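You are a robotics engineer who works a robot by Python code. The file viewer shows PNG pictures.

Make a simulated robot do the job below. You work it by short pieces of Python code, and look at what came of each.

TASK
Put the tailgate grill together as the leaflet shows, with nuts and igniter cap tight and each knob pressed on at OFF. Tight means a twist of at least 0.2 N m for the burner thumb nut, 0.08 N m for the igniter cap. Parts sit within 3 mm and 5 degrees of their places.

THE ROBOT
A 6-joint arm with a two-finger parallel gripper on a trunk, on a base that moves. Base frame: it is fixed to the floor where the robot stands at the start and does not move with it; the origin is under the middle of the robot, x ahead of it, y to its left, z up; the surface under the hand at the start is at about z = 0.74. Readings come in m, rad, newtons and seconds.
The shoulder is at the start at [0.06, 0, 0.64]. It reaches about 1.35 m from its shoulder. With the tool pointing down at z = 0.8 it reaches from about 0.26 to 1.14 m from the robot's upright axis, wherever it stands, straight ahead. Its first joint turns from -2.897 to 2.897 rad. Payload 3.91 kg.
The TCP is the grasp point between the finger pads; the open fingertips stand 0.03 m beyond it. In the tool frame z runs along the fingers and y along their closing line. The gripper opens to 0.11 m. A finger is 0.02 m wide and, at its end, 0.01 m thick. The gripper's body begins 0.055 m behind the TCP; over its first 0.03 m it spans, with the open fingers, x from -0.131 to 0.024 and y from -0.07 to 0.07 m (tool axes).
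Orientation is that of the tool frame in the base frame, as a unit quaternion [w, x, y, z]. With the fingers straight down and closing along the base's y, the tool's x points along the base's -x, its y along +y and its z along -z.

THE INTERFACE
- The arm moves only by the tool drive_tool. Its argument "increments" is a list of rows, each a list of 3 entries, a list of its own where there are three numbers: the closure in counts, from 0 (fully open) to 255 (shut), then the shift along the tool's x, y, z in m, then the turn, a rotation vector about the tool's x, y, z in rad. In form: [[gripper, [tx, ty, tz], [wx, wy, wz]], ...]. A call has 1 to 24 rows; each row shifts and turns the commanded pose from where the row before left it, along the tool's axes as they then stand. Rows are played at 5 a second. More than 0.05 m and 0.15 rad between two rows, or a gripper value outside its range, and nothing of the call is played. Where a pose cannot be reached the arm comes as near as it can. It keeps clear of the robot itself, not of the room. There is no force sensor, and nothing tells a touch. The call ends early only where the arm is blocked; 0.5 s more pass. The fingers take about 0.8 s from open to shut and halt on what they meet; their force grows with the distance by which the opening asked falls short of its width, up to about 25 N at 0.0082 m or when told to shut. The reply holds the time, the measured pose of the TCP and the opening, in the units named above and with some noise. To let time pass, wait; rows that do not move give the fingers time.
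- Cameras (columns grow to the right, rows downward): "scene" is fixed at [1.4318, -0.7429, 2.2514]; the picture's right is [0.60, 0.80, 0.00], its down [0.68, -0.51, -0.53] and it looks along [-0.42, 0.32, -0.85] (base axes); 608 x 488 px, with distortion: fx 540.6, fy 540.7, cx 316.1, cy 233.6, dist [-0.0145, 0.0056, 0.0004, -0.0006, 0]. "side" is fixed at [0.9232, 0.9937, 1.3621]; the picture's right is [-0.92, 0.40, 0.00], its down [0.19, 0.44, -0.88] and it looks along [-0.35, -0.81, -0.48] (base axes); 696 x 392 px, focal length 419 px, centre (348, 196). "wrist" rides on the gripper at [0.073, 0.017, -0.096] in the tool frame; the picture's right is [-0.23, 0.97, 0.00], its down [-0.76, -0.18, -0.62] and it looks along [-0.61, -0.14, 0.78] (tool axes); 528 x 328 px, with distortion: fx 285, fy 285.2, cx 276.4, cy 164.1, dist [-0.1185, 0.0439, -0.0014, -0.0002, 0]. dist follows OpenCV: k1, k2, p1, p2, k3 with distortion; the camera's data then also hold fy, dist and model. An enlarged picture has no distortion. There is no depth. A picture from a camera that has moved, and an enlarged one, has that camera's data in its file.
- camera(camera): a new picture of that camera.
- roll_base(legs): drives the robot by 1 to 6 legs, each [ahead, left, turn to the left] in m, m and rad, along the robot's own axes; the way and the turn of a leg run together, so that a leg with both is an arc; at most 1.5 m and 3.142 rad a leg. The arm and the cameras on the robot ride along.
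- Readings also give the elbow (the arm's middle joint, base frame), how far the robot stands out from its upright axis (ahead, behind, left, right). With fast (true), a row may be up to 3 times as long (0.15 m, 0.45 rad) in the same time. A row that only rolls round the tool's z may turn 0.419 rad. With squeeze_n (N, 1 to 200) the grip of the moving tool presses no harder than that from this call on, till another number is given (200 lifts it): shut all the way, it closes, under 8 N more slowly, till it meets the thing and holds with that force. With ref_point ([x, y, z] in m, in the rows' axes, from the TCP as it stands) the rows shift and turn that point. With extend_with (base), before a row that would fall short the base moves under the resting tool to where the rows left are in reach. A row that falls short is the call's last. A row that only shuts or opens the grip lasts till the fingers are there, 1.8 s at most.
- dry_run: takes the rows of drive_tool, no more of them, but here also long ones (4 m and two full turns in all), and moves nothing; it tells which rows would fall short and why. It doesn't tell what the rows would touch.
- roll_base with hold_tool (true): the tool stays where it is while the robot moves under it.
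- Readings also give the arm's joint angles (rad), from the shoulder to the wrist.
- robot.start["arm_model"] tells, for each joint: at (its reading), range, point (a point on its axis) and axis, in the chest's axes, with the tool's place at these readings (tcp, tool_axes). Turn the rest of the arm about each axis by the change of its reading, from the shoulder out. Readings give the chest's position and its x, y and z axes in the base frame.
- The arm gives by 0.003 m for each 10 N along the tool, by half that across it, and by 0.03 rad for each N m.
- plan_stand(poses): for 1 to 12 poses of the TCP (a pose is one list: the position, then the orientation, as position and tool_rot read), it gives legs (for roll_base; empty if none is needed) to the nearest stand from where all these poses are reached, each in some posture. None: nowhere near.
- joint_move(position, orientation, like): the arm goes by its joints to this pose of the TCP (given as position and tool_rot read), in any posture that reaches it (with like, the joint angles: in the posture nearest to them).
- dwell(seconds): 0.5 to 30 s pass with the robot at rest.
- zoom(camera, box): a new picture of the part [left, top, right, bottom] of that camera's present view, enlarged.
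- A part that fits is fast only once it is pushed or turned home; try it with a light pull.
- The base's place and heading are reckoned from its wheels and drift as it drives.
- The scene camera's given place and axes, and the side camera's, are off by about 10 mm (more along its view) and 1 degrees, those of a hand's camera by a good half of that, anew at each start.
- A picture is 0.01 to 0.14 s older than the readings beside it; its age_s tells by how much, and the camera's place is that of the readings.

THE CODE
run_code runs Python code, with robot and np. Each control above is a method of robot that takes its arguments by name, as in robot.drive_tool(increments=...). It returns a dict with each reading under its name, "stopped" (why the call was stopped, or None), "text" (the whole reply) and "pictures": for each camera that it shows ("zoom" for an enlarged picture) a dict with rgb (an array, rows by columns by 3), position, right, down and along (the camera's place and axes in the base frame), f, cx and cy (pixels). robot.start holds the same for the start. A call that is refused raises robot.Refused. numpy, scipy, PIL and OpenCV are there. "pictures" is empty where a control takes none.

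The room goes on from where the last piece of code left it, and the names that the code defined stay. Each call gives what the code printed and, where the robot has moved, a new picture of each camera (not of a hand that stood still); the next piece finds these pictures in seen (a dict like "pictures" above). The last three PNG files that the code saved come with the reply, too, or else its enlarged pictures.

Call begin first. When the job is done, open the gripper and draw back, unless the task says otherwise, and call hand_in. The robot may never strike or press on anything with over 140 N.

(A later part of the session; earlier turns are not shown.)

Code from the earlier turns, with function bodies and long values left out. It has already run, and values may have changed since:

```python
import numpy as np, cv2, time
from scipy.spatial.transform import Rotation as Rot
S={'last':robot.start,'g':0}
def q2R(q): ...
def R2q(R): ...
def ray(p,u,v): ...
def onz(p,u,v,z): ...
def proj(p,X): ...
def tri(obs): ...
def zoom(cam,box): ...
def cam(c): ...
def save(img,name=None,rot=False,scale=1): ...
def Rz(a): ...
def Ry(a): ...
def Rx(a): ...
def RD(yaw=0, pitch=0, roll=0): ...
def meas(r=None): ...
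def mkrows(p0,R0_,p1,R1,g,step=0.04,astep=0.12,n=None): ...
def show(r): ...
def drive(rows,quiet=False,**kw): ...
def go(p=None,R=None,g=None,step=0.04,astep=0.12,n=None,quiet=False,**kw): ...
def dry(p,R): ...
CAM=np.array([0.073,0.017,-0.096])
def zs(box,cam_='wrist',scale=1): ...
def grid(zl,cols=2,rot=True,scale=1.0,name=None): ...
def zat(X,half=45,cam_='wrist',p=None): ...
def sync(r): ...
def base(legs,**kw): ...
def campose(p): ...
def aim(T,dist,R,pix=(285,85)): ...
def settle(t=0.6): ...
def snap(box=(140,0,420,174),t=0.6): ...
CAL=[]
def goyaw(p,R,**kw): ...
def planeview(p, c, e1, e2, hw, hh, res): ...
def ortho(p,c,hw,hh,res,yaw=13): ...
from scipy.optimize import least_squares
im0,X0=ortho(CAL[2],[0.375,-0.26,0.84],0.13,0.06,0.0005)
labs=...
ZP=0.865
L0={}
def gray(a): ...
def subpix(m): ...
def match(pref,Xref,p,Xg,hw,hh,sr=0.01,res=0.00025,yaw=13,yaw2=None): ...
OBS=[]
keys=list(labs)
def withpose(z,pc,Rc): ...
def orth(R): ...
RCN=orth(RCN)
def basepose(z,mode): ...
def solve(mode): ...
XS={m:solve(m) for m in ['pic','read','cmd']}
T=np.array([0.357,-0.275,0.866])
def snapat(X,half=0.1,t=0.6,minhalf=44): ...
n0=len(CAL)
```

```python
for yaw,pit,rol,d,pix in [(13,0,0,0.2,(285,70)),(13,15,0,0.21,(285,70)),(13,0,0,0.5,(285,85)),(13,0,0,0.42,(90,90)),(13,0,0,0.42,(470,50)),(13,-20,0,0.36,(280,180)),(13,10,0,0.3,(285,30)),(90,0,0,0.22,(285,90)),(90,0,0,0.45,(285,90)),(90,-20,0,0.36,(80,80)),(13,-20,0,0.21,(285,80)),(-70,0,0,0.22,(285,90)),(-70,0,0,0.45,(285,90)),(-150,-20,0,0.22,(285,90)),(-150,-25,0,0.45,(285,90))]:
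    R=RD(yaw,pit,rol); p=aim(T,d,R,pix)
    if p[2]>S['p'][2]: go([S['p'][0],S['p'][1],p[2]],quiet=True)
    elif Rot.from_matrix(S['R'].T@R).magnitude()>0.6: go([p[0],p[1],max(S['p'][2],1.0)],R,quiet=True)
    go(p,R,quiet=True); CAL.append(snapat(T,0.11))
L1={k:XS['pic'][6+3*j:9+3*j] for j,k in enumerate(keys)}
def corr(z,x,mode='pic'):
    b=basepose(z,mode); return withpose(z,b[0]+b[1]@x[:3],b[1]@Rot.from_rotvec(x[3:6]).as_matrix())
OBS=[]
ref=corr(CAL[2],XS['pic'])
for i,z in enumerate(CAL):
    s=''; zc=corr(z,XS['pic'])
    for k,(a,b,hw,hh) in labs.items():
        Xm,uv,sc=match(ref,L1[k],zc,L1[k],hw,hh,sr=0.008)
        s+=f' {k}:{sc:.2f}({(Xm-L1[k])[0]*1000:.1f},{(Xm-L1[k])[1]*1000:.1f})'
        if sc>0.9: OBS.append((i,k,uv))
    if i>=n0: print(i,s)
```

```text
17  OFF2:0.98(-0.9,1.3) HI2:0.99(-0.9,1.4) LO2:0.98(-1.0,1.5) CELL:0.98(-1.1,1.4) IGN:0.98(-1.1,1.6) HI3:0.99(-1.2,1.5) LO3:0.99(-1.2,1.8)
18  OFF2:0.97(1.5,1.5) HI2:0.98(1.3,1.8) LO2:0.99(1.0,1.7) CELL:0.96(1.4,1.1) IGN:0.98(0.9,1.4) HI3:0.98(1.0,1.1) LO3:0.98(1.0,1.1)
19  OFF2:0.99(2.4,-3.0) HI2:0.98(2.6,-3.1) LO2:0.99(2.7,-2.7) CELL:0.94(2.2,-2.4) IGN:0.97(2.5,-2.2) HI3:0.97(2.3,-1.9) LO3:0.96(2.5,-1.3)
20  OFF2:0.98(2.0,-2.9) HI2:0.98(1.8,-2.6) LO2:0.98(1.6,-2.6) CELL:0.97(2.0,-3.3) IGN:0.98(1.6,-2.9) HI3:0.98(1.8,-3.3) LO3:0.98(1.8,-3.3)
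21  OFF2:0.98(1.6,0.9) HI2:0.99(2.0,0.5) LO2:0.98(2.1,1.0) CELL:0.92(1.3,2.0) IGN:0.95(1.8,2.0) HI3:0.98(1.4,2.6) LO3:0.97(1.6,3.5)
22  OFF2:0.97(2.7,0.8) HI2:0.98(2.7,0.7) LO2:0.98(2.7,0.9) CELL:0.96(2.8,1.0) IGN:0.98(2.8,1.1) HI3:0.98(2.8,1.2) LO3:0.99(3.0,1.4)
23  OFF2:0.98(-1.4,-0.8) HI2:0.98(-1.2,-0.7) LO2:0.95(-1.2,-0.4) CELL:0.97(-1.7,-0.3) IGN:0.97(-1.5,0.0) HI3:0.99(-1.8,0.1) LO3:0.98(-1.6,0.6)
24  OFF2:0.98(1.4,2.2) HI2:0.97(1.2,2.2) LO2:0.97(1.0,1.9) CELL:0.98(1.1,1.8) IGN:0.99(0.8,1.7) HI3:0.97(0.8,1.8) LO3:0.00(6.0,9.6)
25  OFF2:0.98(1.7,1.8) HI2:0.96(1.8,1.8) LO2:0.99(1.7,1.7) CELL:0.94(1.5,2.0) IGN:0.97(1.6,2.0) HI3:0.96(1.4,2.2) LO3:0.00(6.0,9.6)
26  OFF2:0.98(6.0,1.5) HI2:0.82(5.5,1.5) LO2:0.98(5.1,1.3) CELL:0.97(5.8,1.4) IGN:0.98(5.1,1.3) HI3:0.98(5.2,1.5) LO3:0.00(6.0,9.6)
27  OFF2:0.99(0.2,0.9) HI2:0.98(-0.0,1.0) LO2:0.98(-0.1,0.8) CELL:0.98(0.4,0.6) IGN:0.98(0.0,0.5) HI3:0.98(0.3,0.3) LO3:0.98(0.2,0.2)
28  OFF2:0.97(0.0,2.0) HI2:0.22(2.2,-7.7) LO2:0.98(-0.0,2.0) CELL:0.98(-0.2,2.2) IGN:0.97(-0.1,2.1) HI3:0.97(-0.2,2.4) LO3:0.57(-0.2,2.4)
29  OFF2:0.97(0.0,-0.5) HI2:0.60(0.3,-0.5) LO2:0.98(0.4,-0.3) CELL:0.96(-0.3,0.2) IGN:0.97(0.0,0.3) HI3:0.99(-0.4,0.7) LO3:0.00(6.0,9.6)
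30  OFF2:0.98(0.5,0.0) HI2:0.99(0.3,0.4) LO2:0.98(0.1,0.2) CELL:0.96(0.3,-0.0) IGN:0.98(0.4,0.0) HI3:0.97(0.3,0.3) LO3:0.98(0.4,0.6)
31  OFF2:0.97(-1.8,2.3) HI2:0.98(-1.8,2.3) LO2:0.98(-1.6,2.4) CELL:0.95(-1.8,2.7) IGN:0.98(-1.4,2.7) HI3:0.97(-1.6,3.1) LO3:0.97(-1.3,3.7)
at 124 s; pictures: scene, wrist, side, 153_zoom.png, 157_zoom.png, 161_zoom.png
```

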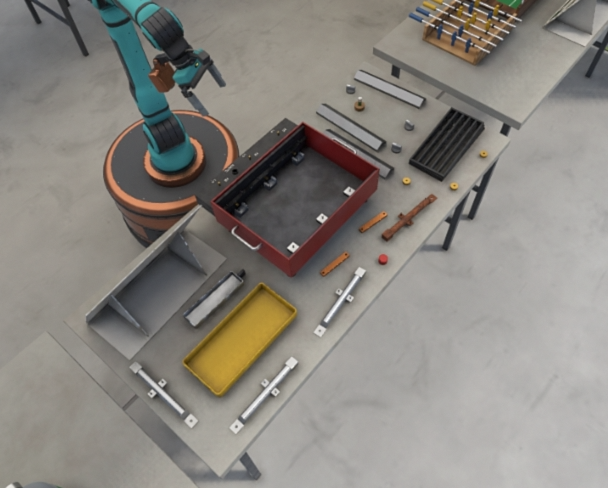

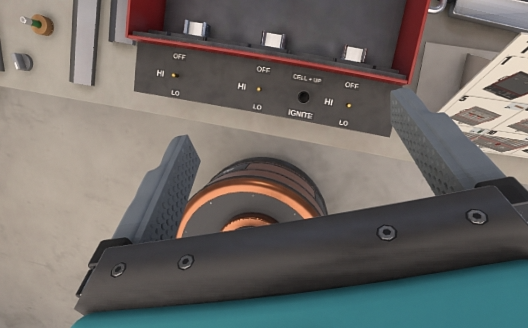

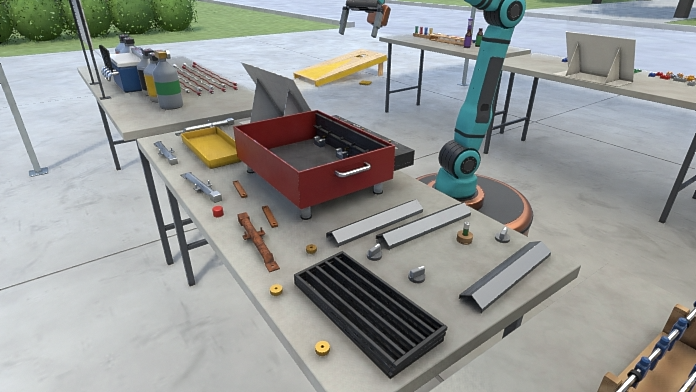

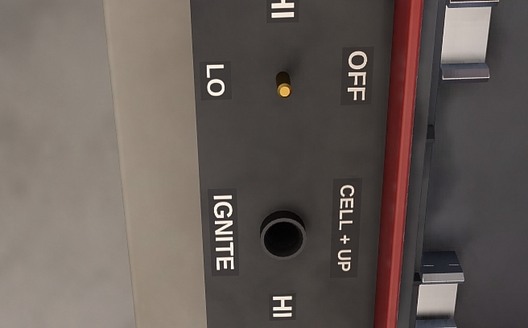

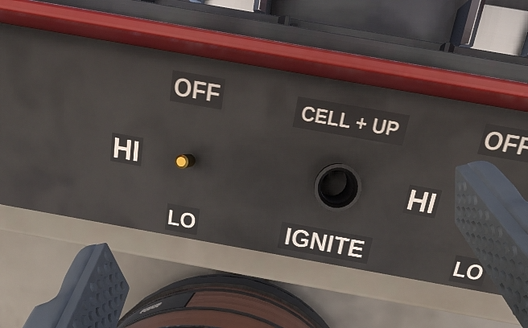

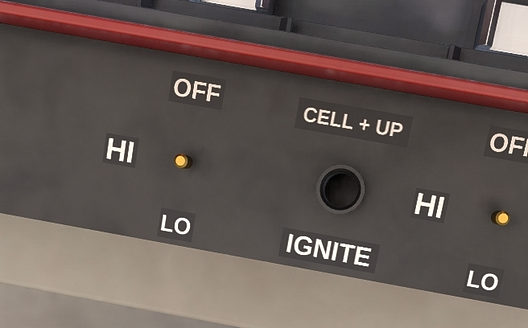

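```python
_bp=basepose
def basepose(z,mode):
    if mode=='avg':
        a=_bp(z,'pic'); b=_bp(z,'read'); return (a[0]+b[0])/2, orth(a[1]+b[1])
    return _bp(z,mode)
def solve2(mode,sp=0.0007,sr=np.radians(0.08),spx=0.25):
    B=[basepose(z,mode) for z in CAL]; n=len(CAL); m=len(keys)
    by=[[(keys.index(k),uv) for i2,k,uv in OBS if i2==i] for i in range(n)]
    def f(x):
        out=[]; dR=Rot.from_rotvec(x[3:6]).as_matrix(); Ls=x[6:6+3*m].reshape(-1,3); E=x[6+3*m:].reshape(-1,6)
        for i,(z,b) in enumerate(zip(CAL,B)):
            if by[i]:
                c=withpose(z,b[0]+b[1]@x[:3]+E[i,:3],b[1]@dR@Rot.from_rotvec(E[i,3:]).as_matrix())
                out.append(((proj(c,Ls[[j for j,_ in by[i]]])-np.array([u for _,u in by[i]]))/spx).ravel())
        out.append((E[:,:3]/sp).ravel()); out.append((E[:,3:]/sr).ravel())
        return np.concatenate(out)
    x0=np.concatenate([np.zeros(6)]+[L1[k] for k in keys]+[np.zeros(6*n)])
    s=least_squares(f,x0,x_scale=0.001)
    E=s.x[6+3*m:].reshape(-1,6)
    print(mode,'cost',s.cost,'dt mm',s.x[:3]*1000,'drot',np.degrees(s.x[3:6]),'Erms',E[:,:3].std(0)*1000,np.degrees(E[:,3:].std(0)),'px',s.fun[:-6*n].std()*spx)
    print('cam in tool',CAM+RCN@s.x[:3])
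    print(s.x[6:6+3*m].reshape(-1,3))
    cov=np.linalg.inv(s.jac.T@s.jac); print('sd',np.sqrt(np.diag(cov))[:9]*1000)
    return s.x
XS2={m:solve2(m) for m in ['pic','read','avg']}
```

```text
pic cost 38.000639819387416 dt mm [ -5.346    0.1    -10.6697] drot [ 0.3122 -0.3179  0.5294] Erms [0.4623 0.5451 0.4126] [0.0359 0.034  0.0299] px 0.04799747229702456
cam in tool [ 0.0806  0.0133 -0.1044]
[[ 0.3789 -0.2263  0.8649]
 [ 0.3422 -0.204   0.8649]
 [ 0.322  -0.2391  0.8649]
 [ 0.3929 -0.2949  0.8648]
 [ 0.3385 -0.3073  0.8648]
 [ 0.3736 -0.34    0.8648]
 [ 0.3533 -0.3757  0.8648]]
sd [0.2845 0.4411 0.6197 0.8251 1.0539 1.4323 0.172  0.1694 0.586 ]
read cost 37.04737908161628 dt mm [ -6.1055   0.953  -11.2503] drot [ 0.3461 -0.3403  0.484 ] Erms [0.4934 0.3904 0.4085] [0.033  0.029  0.0418] px 0.05425956163324325
cam in tool [ 0.0805  0.0124 -0.1054]
[[ 0.3784 -0.2252  0.8656]
 [ 0.3416 -0.203   0.8657]
 [ 0.3214 -0.2382  0.8656]
 [ 0.3926 -0.2938  0.8656]
 [ 0.3381 -0.3064  0.8656]
 [ 0.3733 -0.3391  0.8656]
 [ 0.3531 -0.3749  0.8655]]
sd [0.2846 0.4415 0.62   0.8247 1.053  1.431  0.1721 0.1695 0.5862]
avg cost 22.39291805491407 dt mm [ -5.7258   0.5238 -10.955 ] drot [ 0.3291 -0.329   0.5064] Erms [0.3427 0.3384 0.3392] [0.0281 0.0215 0.026 ] px 0.04401757879192819
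cam in tool [ 0.0805  0.0129 -0.1049]
[[ 0.3787 -0.2257  0.8653]
 [ 0.3419 -0.2035  0.8653]
 [ 0.3217 -0.2387  0.8653]
 [ 0.3927 -0.2943  0.8652]
 [ 0.3383 -0.3068  0.8652]
 [ 0.3734 -0.3396  0.8652]
 [ 0.3532 -0.3753  0.8651]]
sd [0.2846 0.4413 0.6199 0.8249 1.0535 1.4316 0.1721 0.1695 0.5861]
at 124 s; pictures: none, as the robot has not moved
```

```python
XC=XS2['avg'][:6]
CAMT=CAM+RCN@XC[:3]; RCT=RCN@Rot.from_rotvec(XC[3:6]).as_matrix()
def fix(z):
    # corrected camera pose; also the best tool pose
    if 'fixed' in z: return z
    b=basepose(z,'avg' if 'tp' in z else 'pic')
    d=withpose(z,b[0]+b[1]@XC[:3],b[1]@Rot.from_rotvec(XC[3:6]).as_matrix())
    d['TR']=b[1]@RCN.T; d['TP']=b[0]-d['TR']@CAM; d['fixed']=True
    return d
def toolcam(z):
    return withpose(z,CAMT,RCT)
def draw(z,pts=(),lines=(),scale=2,rot=True,col=(0,255,0),name=None,ret=False,r=3):
    a=cv2.resize(np.ascontiguousarray(z['rgb']),None,fx=scale,fy=scale,interpolation=cv2.INTER_CUBIC)
    f=lambda X:tuple(int(round(c*16)) for c in (proj(z,X)+0.5)*scale-0.5)
    for X in pts: cv2.circle(a,f(X),r*16,col,1,cv2.LINE_AA,4)
    for L in lines:
        for A,B in zip(L[:-1],L[1:]): cv2.line(a,f(A),f(B),col,1,cv2.LINE_AA,4)
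    if rot: a=a[::-1,::-1]
    if ret: return a
    save(a,name=name)
def fingerlines(w):
    L=[]
    for s in (1,-1):
        L.append([[-.01,s*w/2,0.0],[-.01,s*w/2,0.03],[.01,s*w/2,0.03],[.01,s*w/2,0.0]])
        L.append([[.01,s*w/2,0.03],[.01,s*(w/2+.01),0.03],[.01,s*(w/2+.01),0.0]])
    return L
go([0.3,-0.28,1.1],RD(13,0))
z=snap((140,40,440,226)); draw(toolcam(z),lines=fingerlines(0.11))
go(g=200); z=snap((220,50,380,150),t=1); w=S['last']['gripper_width']; print(w); draw(toolcam(z),lines=fingerlines(w))
go(g=255); z=snap((220,50,380,150),t=1); w=S['last']['gripper_width']; print(w); draw(toolcam(z),lines=fingerlines(w))
```

```text
t 129.5 p [ 0.3003 -0.2902  1.0985] err [  0.3 -10.2  -1.5] rot err deg [ 0.67 -0.85  5.42] w 0.1101 stop None
t 131.2 p [ 0.3003 -0.2903  1.0985] err [  0.3 -10.3  -1.5] rot err deg [ 0.77 -0.72  5.42] w 0.0245 stop None
0.0245
t 132.7 p [ 0.3    -0.2904  1.0984] err [ -0.  -10.4  -1.6] rot err deg [ 0.53 -0.63  5.3 ] w 0.0004 stop None
0.0004
at 134 s; pictures: scene, wrist, side, im21.png, im22.png, im23.png
```

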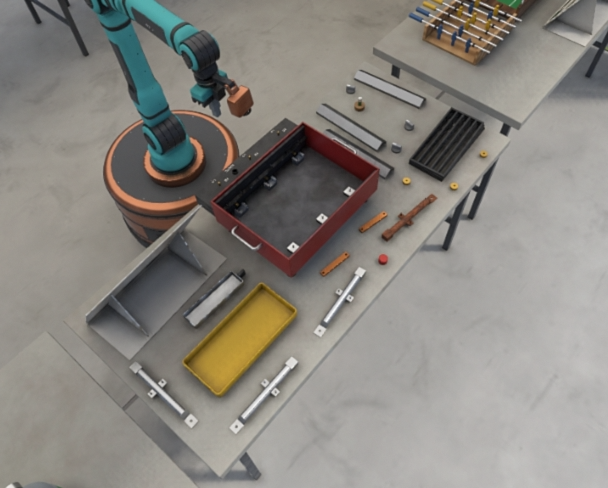

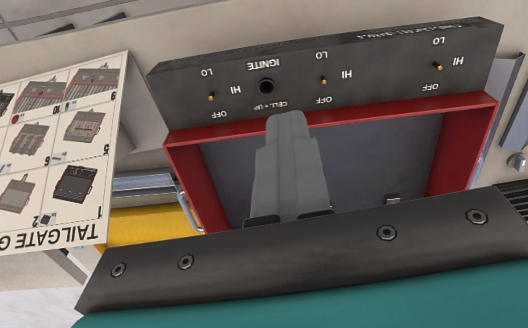

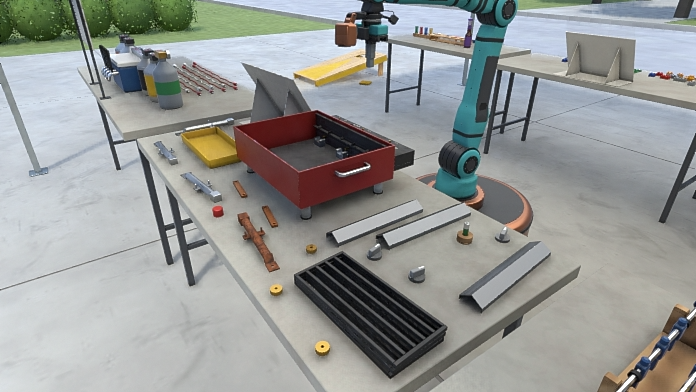

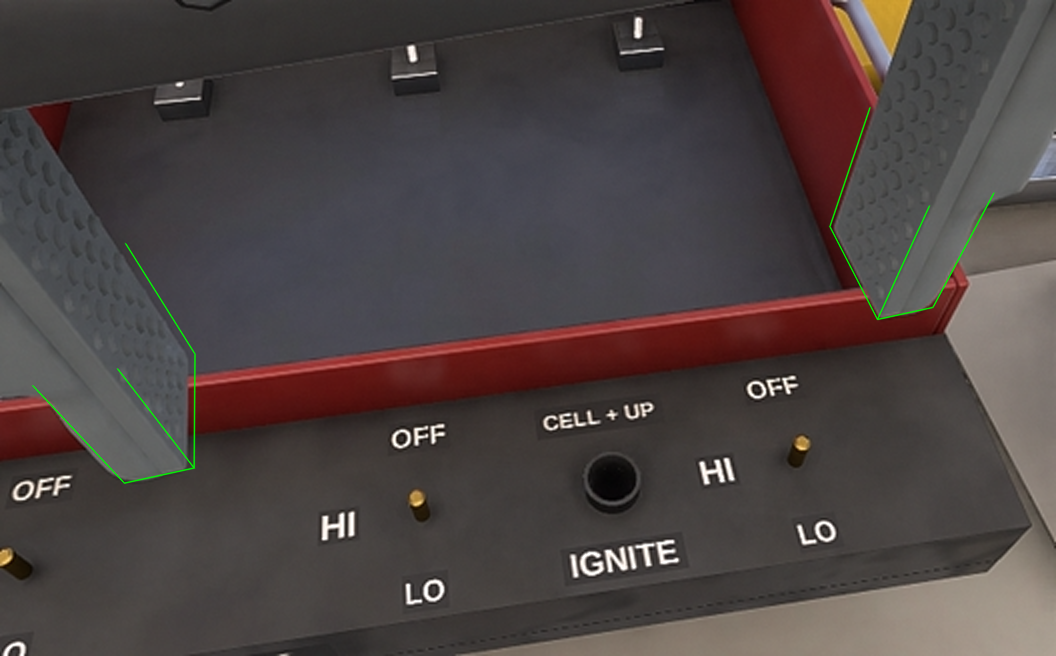

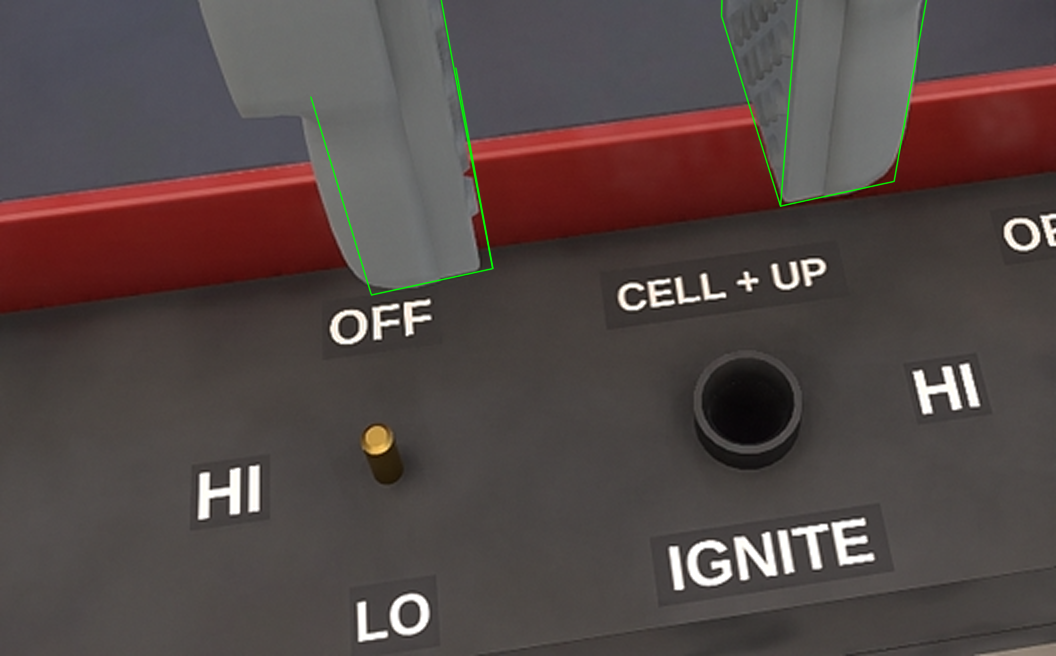

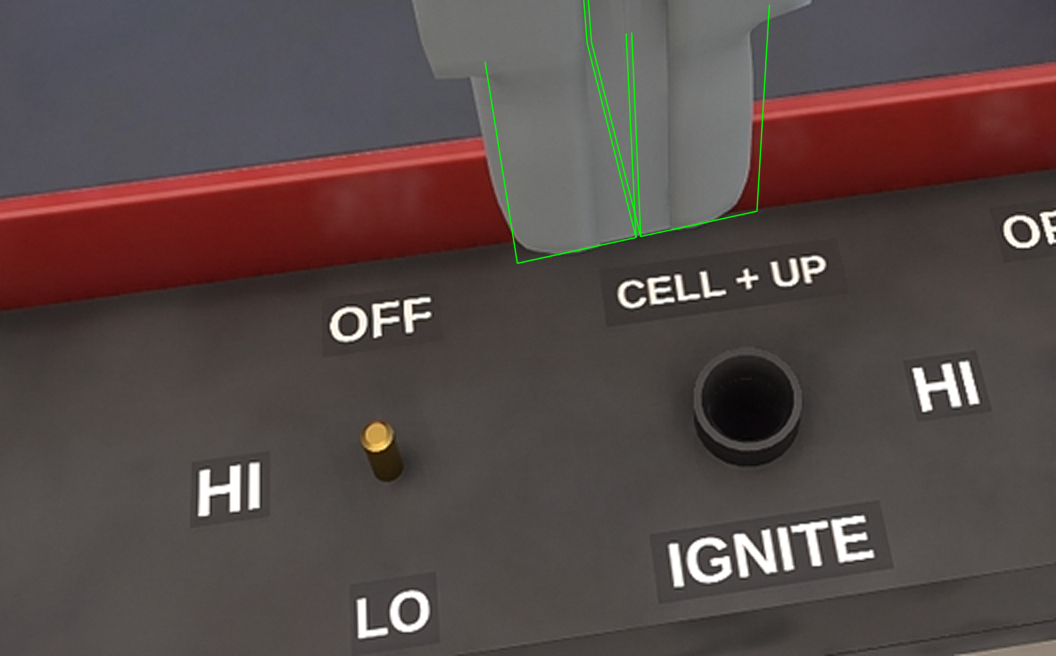

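```python
for i,z in enumerate(CAL[14:]):
    z=fix(z)
    print(i+14,((z['TP']-z['cp'])*1000).round(1),np.degrees(Rot.from_matrix(z['TR']@z['cR'].T).as_rotvec()).round(2),z['q'])
print(S['last']['text'])
```

```text
14 [-4.1 -0.7 -0.5] [ 0.82 -0.72  4.98] [-0.18, -0.042, 0.0, 1.693, 0.01, 1.475, 3.014]
15 [-0.2 -4.2 -1.1] [ 0.93 -0.88  5.21] [0.005, -0.113, 0.0, 1.836, 0.368, 1.443, 1.426]
16 [-0.9 -3.9 -0.9] [ 0.61 -0.81  5.26] [-0.176, -0.045, 0.0, 1.799, -0.014, 1.543, -0.134]
17 [ 1.8 -4.4 -2.6] [ 0.5  -0.73  5.33] [-0.103, -0.112, 0.0, 1.897, 0.009, 1.339, -0.209]
18 [ 2.7 -5.9 -1.3] [ 0.53 -1.    5.08] [-0.07, -0.25, 0.0, 2.025, 0.08, 1.093, -0.265]
19 [ -0.6 -20.9  -3.6] [ 0.84 -0.78  5.07] [-0.073, -0.271, 0.0, 1.536, 0.017, 1.862, -0.229]
20 [-21.7 -13.1  -0.1] [ 0.73 -0.8   5.11] [-0.574, -0.141, 0.0, 1.674, 0.003, 1.59, 0.267]
21 [19.2 -6.9 -4.2] [ 0.78 -0.77  5.09] [0.321, -0.101, 0.0, 1.613, 0.017, 1.62, -0.627]
22 [ -1.7 -14.5  -3.1] [ 0.72 -0.77  5.25] [-0.169, -0.178, 0.0, 1.752, -0.038, 1.894, -0.15]
23 [-0.1 -8.  -1.5] [ 0.67 -0.65  5.2 ] [-0.066, -0.236, 0.0, 1.831, 0.054, 1.363, -0.25]
24 [ 2.3 -2.2 -0.9] [ 0.84 -0.8   4.91] [-0.087, -0.119, 0.0, 1.88, 0.014, 1.365, -1.566]
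25 [ 7.9 -8.1 -1.8] [ 0.81 -0.72  5.  ] [0.103, -0.103, 0.0, 1.482, 0.016, 1.751, -1.749]
26 [ -5.3 -24.1  -5.1] [ 0.63 -1.    5.27] [-0.538, -0.412, 0.0, 2.026, -0.311, 1.662, -1.121]
27 [ 0.3 -1.7  0.6] [ 0.48 -0.88  5.31] [-0.14, 0.042, 0.0, 1.747, -0.051, 1.677, -0.168]
28 [-0.6 -4.8 -1.5] [ 0.67 -0.83  5.16] [-0.143, -0.138, 0.0, 1.895, 0.01, 1.365, 1.281]
29 [-10.8  -8.9  -0.9] [ 0.68 -0.82  5.13] [-0.325, -0.119, 0.0, 1.491, 0.007, 1.751, 1.466]
30 [ 0.9 -6.6 -1.9] [ 0.76 -1.13  5.19] [-0.024, -0.26, 0.0, 2.033, 0.232, 1.061, 2.477]
31 [ 0.  -8.7 -2.2] [ 0.51 -0.86  5.3 ] [0.047, -0.258, 0.0, 1.627, 0.272, 1.408, 2.492]
clock: 133.7
position: [0.3, -0.2904, 1.0984]
tool_rot: [0.005, -0.159, 0.987, 0.005]
gripper_width: 0.0004
joint angles: [-0.106, -0.218, 0.0, 1.733, 0.01, 1.611, -0.204]
elbow: [-0.2466, -0.3546, 1.228]
robot x, y, heading: [-0.2206, -0.3441, 0.007]
stands out: [0.659, 0.305, 0.305, 0.305]
chest position: [-0.1615, -0.3469, 0.6402]
chest axes: [[1.0, 0.009, -0.0019], [-0.009, 1.0, -0.0001], [0.0019, 0.0001, 1.0]]
at 134 s; pictures: none, as the robot has not moved
```

```python
def drive(rows,quiet=False,tol=0.006,**kw):
    for i in range(0,len(rows),24):
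        ch=rows[i:i+24]
        r=robot.drive_tool(increments=ch,**kw); S['last']=r
        for g,t,w in ch:
            S['p']=S['p']+S['R']@np.array(t); S['R']=orth(S['R']@Rot.from_rotvec(w).as_matrix()); S['g']=g
        extra=[l for l in r['text'].split('\n') if not l.startswith(('clock','position','tool_rot','gripper_width','joint angles','elbow','robot x','stands out','chest'))]
        if extra: print('NOTE',extra)
        if r['stopped'] or any('short' in l for l in extra):
            print('STOPPED',r['text']); show(r); S['p'],S['R']=meas(r); raise RuntimeError('stopped')
    p,R=meas(r)
    if np.linalg.norm(p-S['p'])>tol or Rot.from_matrix(R@S['R'].T).magnitude()>0.02:
        print('WARN off aim:',end=' '); show(r)
    elif not quiet: show(r)
    return r
def here(t=0.5):
    r=settle(t); z=cam('wrist'); z['tp'],z['tR']=meas(r); z=fix(z); S['z']=z; return z['TP'],z['TR']
S['p'],S['R']=here()
go(g=0)
GO=np.array([0.3493,-0.2323,0.0]); GY=13.0
def G(u,v,z): return GO+Rz(GY)@np.array([u,v,z])
def toG(X): return (np.array(X)-GO)@Rz(GY)
for k in keys: print(k,toG(XS2['avg'][6+3*keys.index(k):9+3*keys.index(k)]))
R=RD(13,45); p=aim(G(-0.04,0,0.79),0.24,R,(285,70)); print(p,toG(p)); dry(p,R)
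R=RD(13,60); p=aim(G(-0.04,0,0.79),0.22,R,(285,70)); print(p,toG(p)); dry(p,R)
```

```text
NOTE ["joints allow a turn about the tool's z of: [3.142, -2.793]"]
t 135.2 p [ 0.3004 -0.2906  1.0982] err [-0.303  -0.3286  0.1856] rot err deg [ 0.37 -0.13  0.16] w 0.1098 stop None
OFF2 [ 0.0301 -0.0002  0.8653]
HI2 [-0.0007  0.0298  0.8653]
LO2 [-0.0283 -0.      0.8653]
CELL [ 0.0284 -0.0702  0.8652]
IGN [-0.0275 -0.0701  0.8652]
HI3 [-0.0006 -0.11    0.8652]
LO3 [-0.0284 -0.1402  0.8651]
[ 0.2159 -0.2685  0.8743] [-0.1381 -0.0053  0.8743]
every row is in reach
[ 0.2173 -0.2692  0.8427] [-0.1369 -0.0062  0.8427]
would fall short: row 1 (row 1: joint 3 at its end (1 is at the shoulder); short by 0.028 m and 0.105 rad; no clear posture reaches the last pose from here; it does with the base -0.1 m ahead and 0.0 to the left; it does with the tool turned by [-0.052, 0.262, 0.0] rad about the base axes; with extend_with the robot looks for a place from which the rows are in reach)
at 135 s; pictures: scene, wrist, side
```

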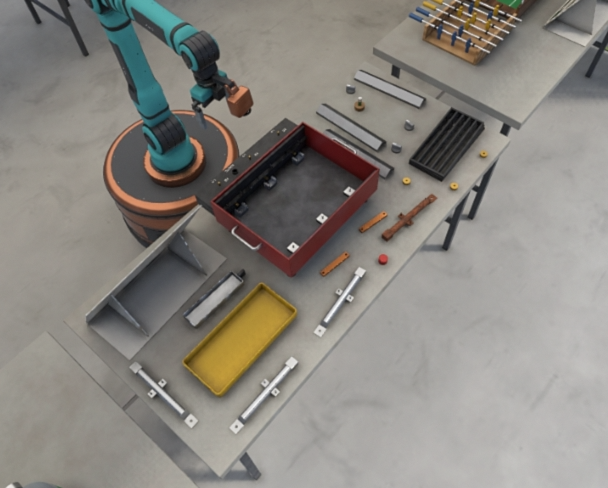

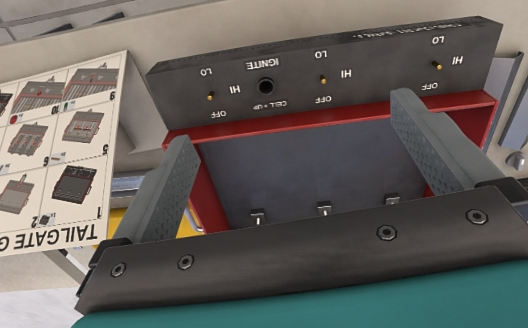

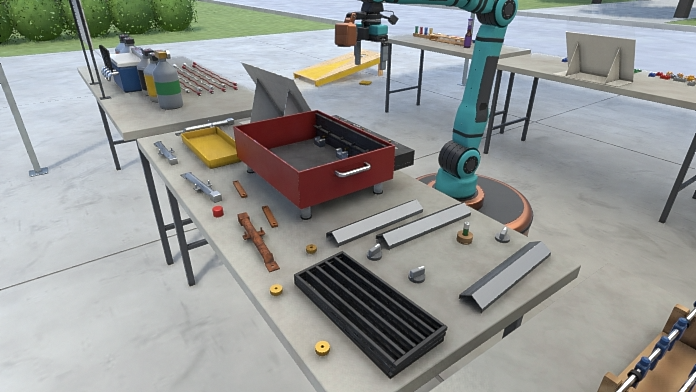

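```python
_sa=snapat
def snapat(X,half=0.1,t=0.6,minhalf=44):
    if t: settle(t)
    r=S['last']; tp,tR=meas(r)
    pc=tp+tR@CAMT; Rc=tR@RCT
    p={'position':pc,'right':Rc[:,0],'down':Rc[:,1],'along':Rc[:,2],'f':285.,'fy':285.2,'cx':276.4,'cy':164.1,'dist':[-0.1185,0.0439,-0.0014,-0.0002,0]}
    u,v=proj(p,X); d=(np.array(X)-pc)@Rc[:,2]
    hw=min(264,max(minhalf,half/d*285)); hh=hw*328/528
    u=np.clip(u,hw,528-hw); v=np.clip(v,hh,328-hh)
    z=zoom('wrist',[round(u-hw),round(v-hh),round(u+hw),round(v+hh)])
    z['tp'],z['tR']=tp,tR; z['cp']=S['p'].copy(); z['cR']=S['R'].copy(); z['q']=r['joint angles']; z['w']=r['gripper_width']; return fix(z)
def aim(T,dist,R,pix=(285,85)):
    d=RCT@np.array([(pix[0]-276.4)/285,(pix[1]-164.1)/285,1]); d/=np.linalg.norm(d)
    return np.array(T)-R@(CAMT+d*dist)
def drive(rows,quiet=False,tol=0.006,**kw):
    for i in range(0,len(rows),24):
        ch=rows[i:i+24]
        r=robot.drive_tool(increments=ch,**kw); S['last']=r
        for g,t,w in ch:
            S['p']=S['p']+S['R']@np.array(t); S['R']=orth(S['R']@Rot.from_rotvec(w).as_matrix()); S['g']=g
        extra=[l for l in r['text'].split('\n') if not l.startswith(('clock','position','tool_rot','gripper_width','joint angles','elbow','robot x','stands out','chest','joints allow'))]
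        if extra: print('NOTE',extra)
        if r['stopped'] or any('short' in l for l in extra):
            print('STOPPED',r['text']); show(r); S['p'],S['R']=meas(r); raise RuntimeError('stopped')
    p,R=meas(r)
    if np.linalg.norm(p-S['p'])>tol or Rot.from_matrix(R@S['R'].T).magnitude()>0.02:
        print('WARN off aim:',end=' '); show(r)
    elif not quiet: show(r)
    return r
go(G(-0.14,0,1.05),RD(13,30))
R=RD(13,45); go(G(-0.14,0,0.86),R)
V={}
V['r1']=snapat(G(-0.04,0,0.79),0.06); save(V['r1'],rot=True,scale=2)
R=RD(13,45); go(G(-0.14,0,0.79),R)
V['r2']=snapat(G(-0.04,0,0.79),0.06); save(V['r2'],rot=True,scale=2)
```

```text
t 136.8 p [ 0.2125 -0.2647  1.0497] err [-0.3882 -0.9069 -0.3   ] rot err deg [ 0.19 -0.2   0.12] w 0.1098 stop None
t 138.3 p [ 0.2145 -0.2638  0.8593] err [ 1.6118 -0.0069 -0.7   ] rot err deg [ 0.02 -0.49  0.29] w 0.1098 stop None
NOTE ['out of reach, approached as far as the arm can: row 1 (row 1: joint 3 at its end (1 is at the shoulder); short by 0.011 m and 0.0 rad)']
STOPPED clock: 139.7
position: [0.2147, -0.2635, 0.8368]
tool_rot: [0.381, -0.105, 0.917, 0.046]
gripper_width: 0.1098
joint angles: [-0.197, -0.562, 0.0, 2.56, 0.059, 0.354, -0.07]
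elbow: [-0.4366, -0.4023, 1.1663]
out of reach, approached as far as the arm can: row 1 (row 1: joint 3 at its end (1 is at the shoulder); short by 0.011 m and 0.0 rad)
joints allow a turn about the tool's z of: [2.967, -2.967]
robot x, y, heading: [-0.2206, -0.3441, 0.007]
stands out: [0.503, 0.305, 0.305, 0.305]
chest position: [-0.1621, -0.3469, 0.6397]
chest axes: [[1.0, 0.009, -0.0004], [-0.009, 1.0, 0.0001], [0.0004, -0.0001, 1.0]]
t 139.7 p [ 0.2147 -0.2635  0.8368] err [ 1.8118  0.2931 46.8   ] rot err deg [ 0.28 -0.09  0.17] w 0.1098 stop None
Traceback (most recent call last):
  File "code25", line 35, in <module>
    R=RD(13,45); go(G(-0.14,0,0.79),R)
                 ~~^^^^^^^^^^^^^^^^^^^
  File "code3", line 44, in go
    return drive(mkrows(S['p'],S['R'],p,R,g,step,astep,n),quiet=quiet,**kw)
  File "code25", line 25, in drive
    print('STOPPED',r['text']); show(r); S['p'],S['R']=meas(r); raise RuntimeError('stopped')
                                                                ^^^^^^^^^^^^^^^^^^^^^^^^^^^^^
RuntimeError: stopped
at 140 s; pictures: scene, wrist, side, im24.png
```

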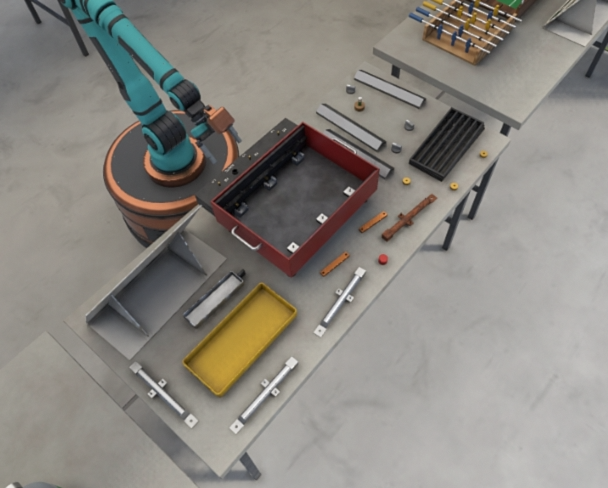

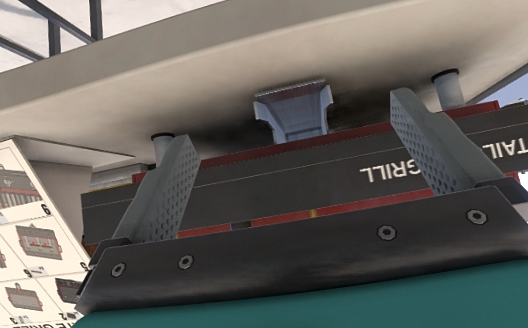

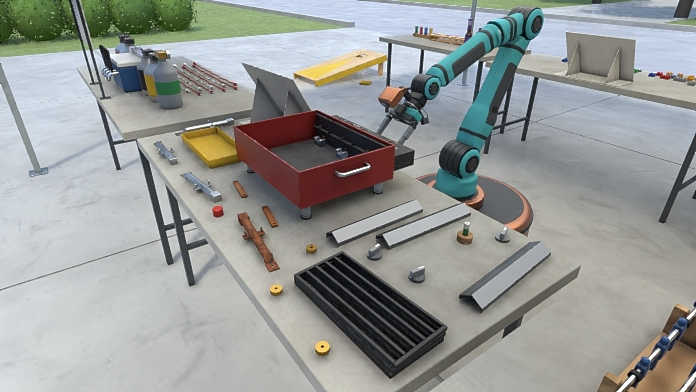

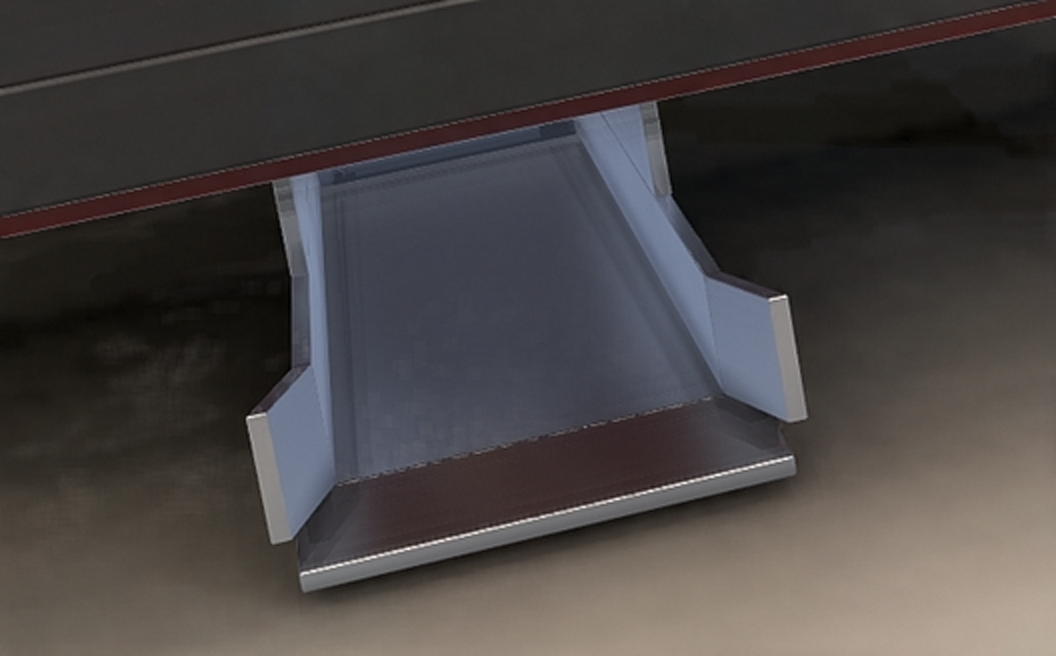

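```python
V['r2']=snapat(G(-0.02,0,0.77),0.065); save(V['r2'],rot=True,scale=2)
go(G(-0.13,0.0,0.87),RD(13,35))
R=RD(-15,30); p=aim(G(-0.02,0,0.77),0.25,R,(285,85)); print(toG(p)); dry(p,R); go(p,R)
V['r3']=snapat(G(-0.02,0,0.77),0.065); save(V['r3'],rot=True,scale=2)
go(G(-0.15,0.0,0.9),RD(13,30))
R=RD(45,30); p=aim(G(-0.02,0,0.77),0.27,R,(285,85)); print(toG(p)); dry(p,R); go(p,R)
V['r4']=snapat(G(-0.02,0,0.77),0.065); save(V['r4'],rot=True,scale=2)
```

```text
t 141.4 p [ 0.2228 -0.2619  0.8712] err [ 0.1681 -0.3564  1.2   ] rot err deg [-0.22 -0.04 -0.07] w 0.1098 stop None
[-0.086   0.0376  0.8712]
every row is in reach
t 143.0 p [ 0.2539 -0.2159  0.871 ] err [-3.1783 -0.9399 -0.1827] rot err deg [-0.19  0.21 -0.17] w 0.1086 stop None
t 145.1 p [ 0.2038 -0.2655  0.8987] err [ 0.6555  0.5427 -1.3   ] rot err deg [-0.3  -0.01  0.11] w 0.11 stop None
[-0.0997 -0.0457  0.8833]
every row is in reach
t 146.7 p [ 0.2619 -0.2988  0.8831] err [-0.5704  0.4203 -0.222 ] rot err deg [ 0.07 -0.06 -0.2 ] w 0.11 stop None
at 147 s; pictures: scene, wrist, side, im25.png, im26.png, im27.png
```

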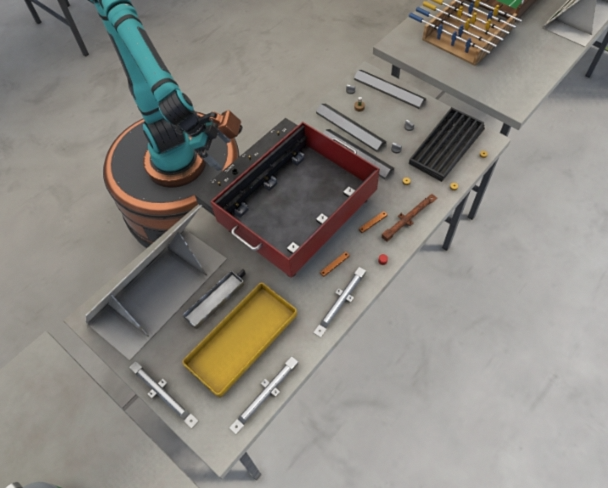

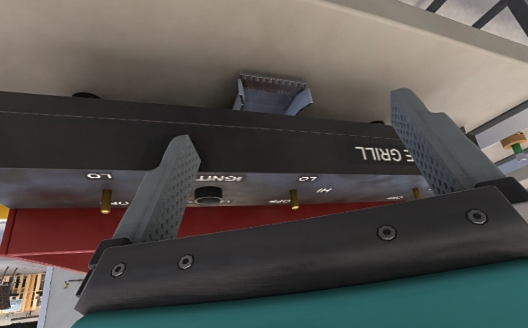

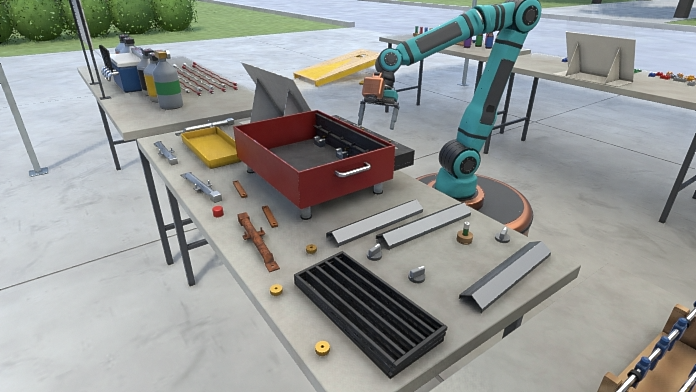

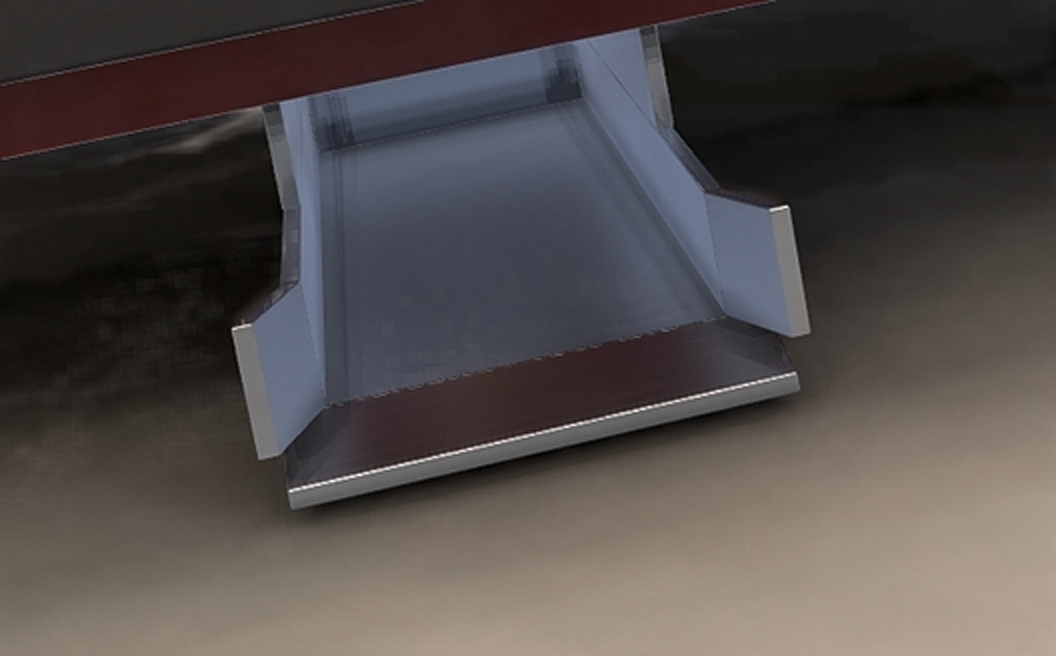

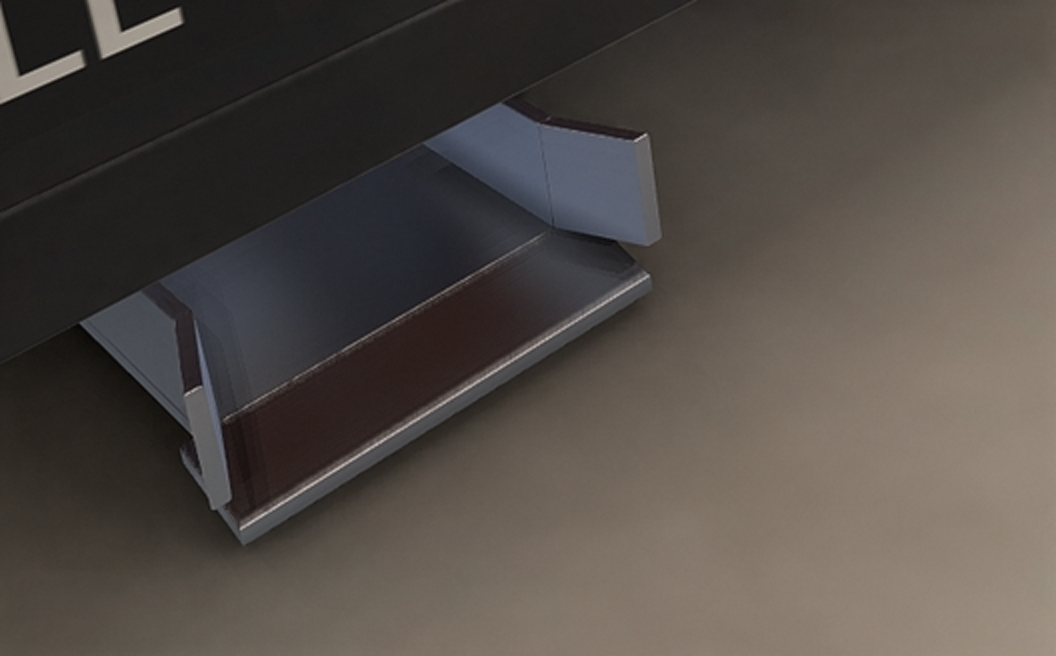

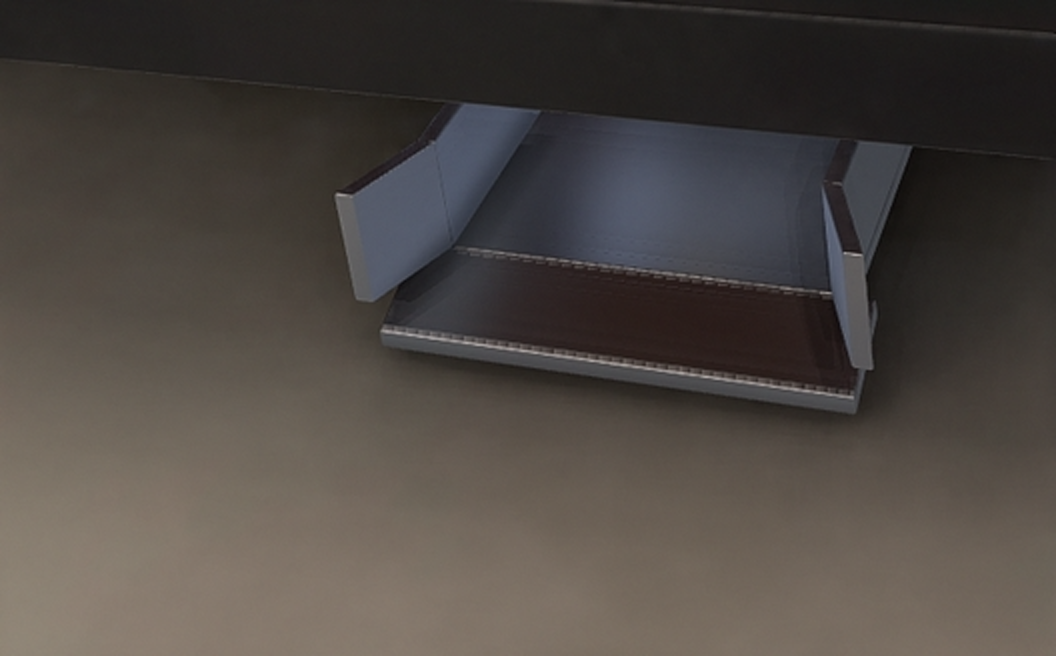

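```python
def dp(z,x,y,s=2):
    H,W=z['rgb'].shape[:2]
    return (z,W-1-((x+0.5)/s-0.5),H-1-((y+0.5)/s-0.5))
def T3(name,*obs,g=True):
    X,e=tri([dp(V[k],x,y) for k,x,y in obs]); print(name,toG(X) if g else X,'res mm',(e*1000).round(1)); return X
T3('A',('r1',266,414),('r2',251,324),('r3',203,388),('r4',354,195))
T3('B',('r1',769,298),('r2',770,208),('r3',638,139),('r4',843,252))
T3('C',('r1',334,485),('r2',326,406),('r4',453,247))
T3('D',('r1',722,395),('r2',724,315),('r3',553,228))
T3('E',('r1',300,574),('r2',288,491),('r3',240,528),('r4',381,329))
T3('F',('r1',794,457),('r2',797,373),('r3',651,274),('r4',855,398))
T3('BL',('r1',323,186),('r2',320,151))
T3('BR',('r1',578,134),('r2',583,98))
go(G(-0.14,0,0.98),RD(13,20))
LAB={k:toG(XS2['avg'][6+3*keys.index(k):9+3*keys.index(k)]) for k in keys}
REF=fix(CAL[2]); LREF={k:XS2['avg'][6+3*keys.index(k):9+3*keys.index(k)].copy() for k in keys}
# label points as seen in the reference view
for k in keys:
    uv=[o[2] for o in OBS if o[0]==2 and o[1]==k][0]; LREF[k]=onz(REF,uv[0],uv[1],0.8652)
def labelcheck(z,sr=0.008):
    A=[];B=[]
    for k,(a,b,hw,hh) in labs.items():
        Xm,uv,sc=match(REF,LREF[k],z,G(*LAB[k]),hw,hh,sr=sr,yaw=13,yaw2=GY)
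        if sc>0.9: A.append(LAB[k]); B.append(Xm)
    A=np.array(A);B=np.array(B)
    a=A[:,:2]-A[:,:2].mean(0); b=B[:,:2]-B[:,:2].mean(0)
    yaw=np.degrees(np.arctan2((a[:,0]*b[:,1]-a[:,1]*b[:,0]).sum(),(a*b).sum()))
    print('n',len(A),'shift in G mm',((toG(B)-A).mean(0)*1000).round(2),'yaw',round(yaw,2),'scale',round(np.sqrt((b**2).sum()/(a**2).sum()),4))
    return A,B,yaw
R=RD(13,-15); go(aim(G(0,-0.06,0.865),0.27,R),R)
z=snapat(G(0,-0.06,0.865),0.12); _=labelcheck(z)
```

```text
A [0.0008 0.0354 0.7703] res mm [0.6 0.8 0.4 0.2]
B [ 0.0001 -0.0364  0.771 ] res mm [0.6 0.6 0.2 0.2]
C [0.0141 0.0286 0.7524] res mm [0.5 0.7 0.2]
D [ 0.0158 -0.0297  0.7519] res mm [0.7 0.7 0.2]
E [0.0009 0.0351 0.7468] res mm [0.7 0.6 0.3 0.3]
F [ 0.0007 -0.0362  0.7468] res mm [0.6 0.6 0.3 0.3]
BL [0.1421 0.0271 0.76  ] res mm [0.3 0.3]
BR [ 0.144  -0.0273  0.7591] res mm [0.2 0.2]
t 148.8 p [ 0.2111 -0.2641  0.9792] err [-1.7882 -0.3069 -0.8   ] rot err deg [-0.15 -0.53 -0.56] w 0.11 stop None
t 150.6 p [ 0.3757 -0.2833  1.0109] err [-1.1725  0.6415  0.8875] rot err deg [ 0.08 -0.07 -0.15] w 0.11 stop None
n 7 shift in G mm [0.67 0.89 0.  ] yaw 12.99 scale 1.0012
at 151 s; pictures: scene, wrist, side, 201_zoom.png
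```

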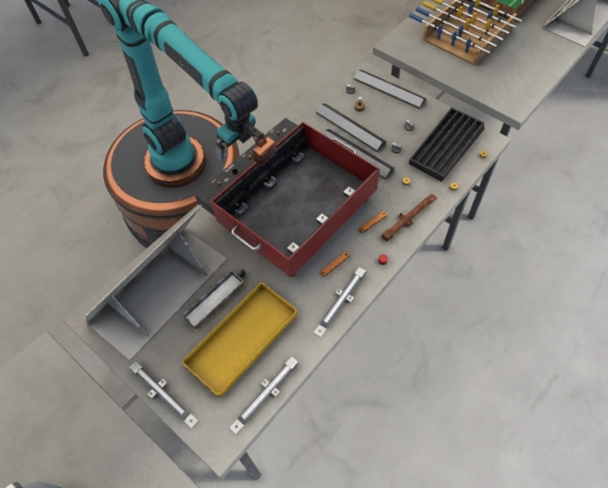

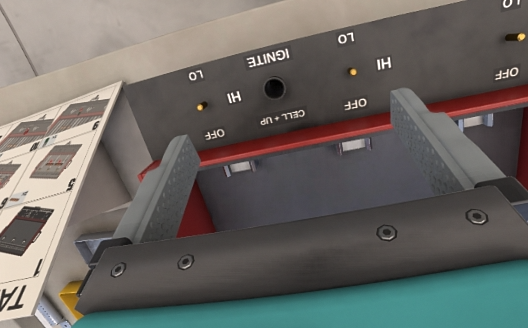

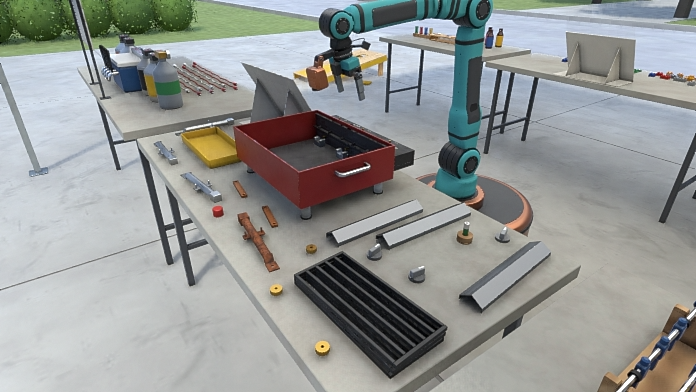

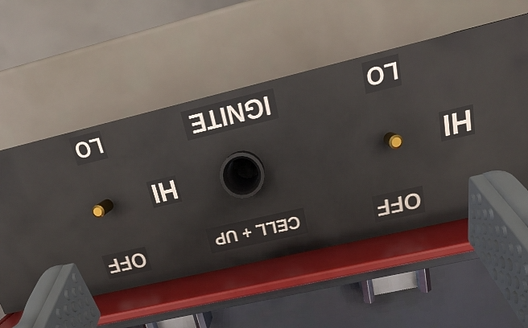

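```python
def view(name,T,dist,R,half,pix=(285,85),show_=False):
    p=aim(T,dist,R,pix); go(p,R,quiet=True); V[name]=snapat(T,half); V[name+'w']=fullwrist()
    if show_: save(V[name],rot=True,scale=2)
    return V[name]
def fullwrist():
    z=cam('wrist'); z['tp'],z['tR']=meas(); return fix(z)
go(G(0.0,0,1.15),RD(13,-15))
view('g1',G(0.2,0,0.8),0.62,RD(13,-22),0.3,show_=True)
view('g2',G(0.2,0,0.8),0.62,RD(13,0),0.3,show_=True)
view('t1',G(0.25,-0.37,0.76),0.52,RD(13,-22),0.22,show_=True)
```

```text
t 152.8 p [ 0.3501 -0.2295  1.1492] err [ 0.8  2.8 -0.8] rot err deg [-0.26 -0.11 -0.1 ] w 0.11 stop None
NOTE ['out of reach, approached as far as the arm can: row 2 (row 2: joint 5 at its end (1 is at the shoulder); short by 0.039 m and 0.017 rad)']
STOPPED clock: 153.9
position: [0.3804, -0.2207, 1.1674]
tool_rot: [-0.134, -0.111, 0.985, -0.018]
gripper_width: 0.11
joint angles: [-0.222, 0.052, 0.0, 1.349, -0.005, 2.011, 0.007]
elbow: [-0.0886, -0.329, 1.2287]
out of reach, approached as far as the arm can: row 2 (row 2: joint 5 at its end (1 is at the shoulder); short by 0.039 m and 0.017 rad)
joints allow a turn about the tool's z of: [2.269, -2.269]
robot x, y, heading: [-0.2206, -0.3441, 0.007]
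stands out: [0.759, 0.305, 0.305, 0.305]
chest position: [-0.16, -0.346, 0.64]
chest axes: [[1.0, 0.009, -0.0032], [-0.009, 1.0, -0.0005], [0.0031, 0.0005, 1.0]]
t 153.9 p [ 0.3804 -0.2207  1.1674] err [-186.9326  -64.0369 -124.0162] rot err deg [ 1.13 -6.38 -0.08] w 0.11 stop None
Traceback (most recent call last):
  File "code28", line 9, in <module>
    view('g1',G(0.2,0,0.8),0.62,RD(13,-22),0.3,show_=True)
    ~~~~^^^^^^^^^^^^^^^^^^^^^^^^^^^^^^^^^^^^^^^^^^^^^^^^^^
  File "code28", line 3, in view
    p=aim(T,dist,R,pix); go(p,R,quiet=True); V[name]=snapat(T,half); V[name+'w']=fullwrist()
                         ~~^^^^^^^^^^^^^^^^
  File "code3", line 44, in go
    return drive(mkrows(S['p'],S['R'],p,R,g,step,astep,n),quiet=quiet,**kw)
  File "code25", line 25, in drive
    print('STOPPED',r['text']); show(r); S['p'],S['R']=meas(r); raise RuntimeError('stopped')
                                                                ^^^^^^^^^^^^^^^^^^^^^^^^^^^^^
RuntimeError: stopped
at 154 s; pictures: scene, wrist, side
```

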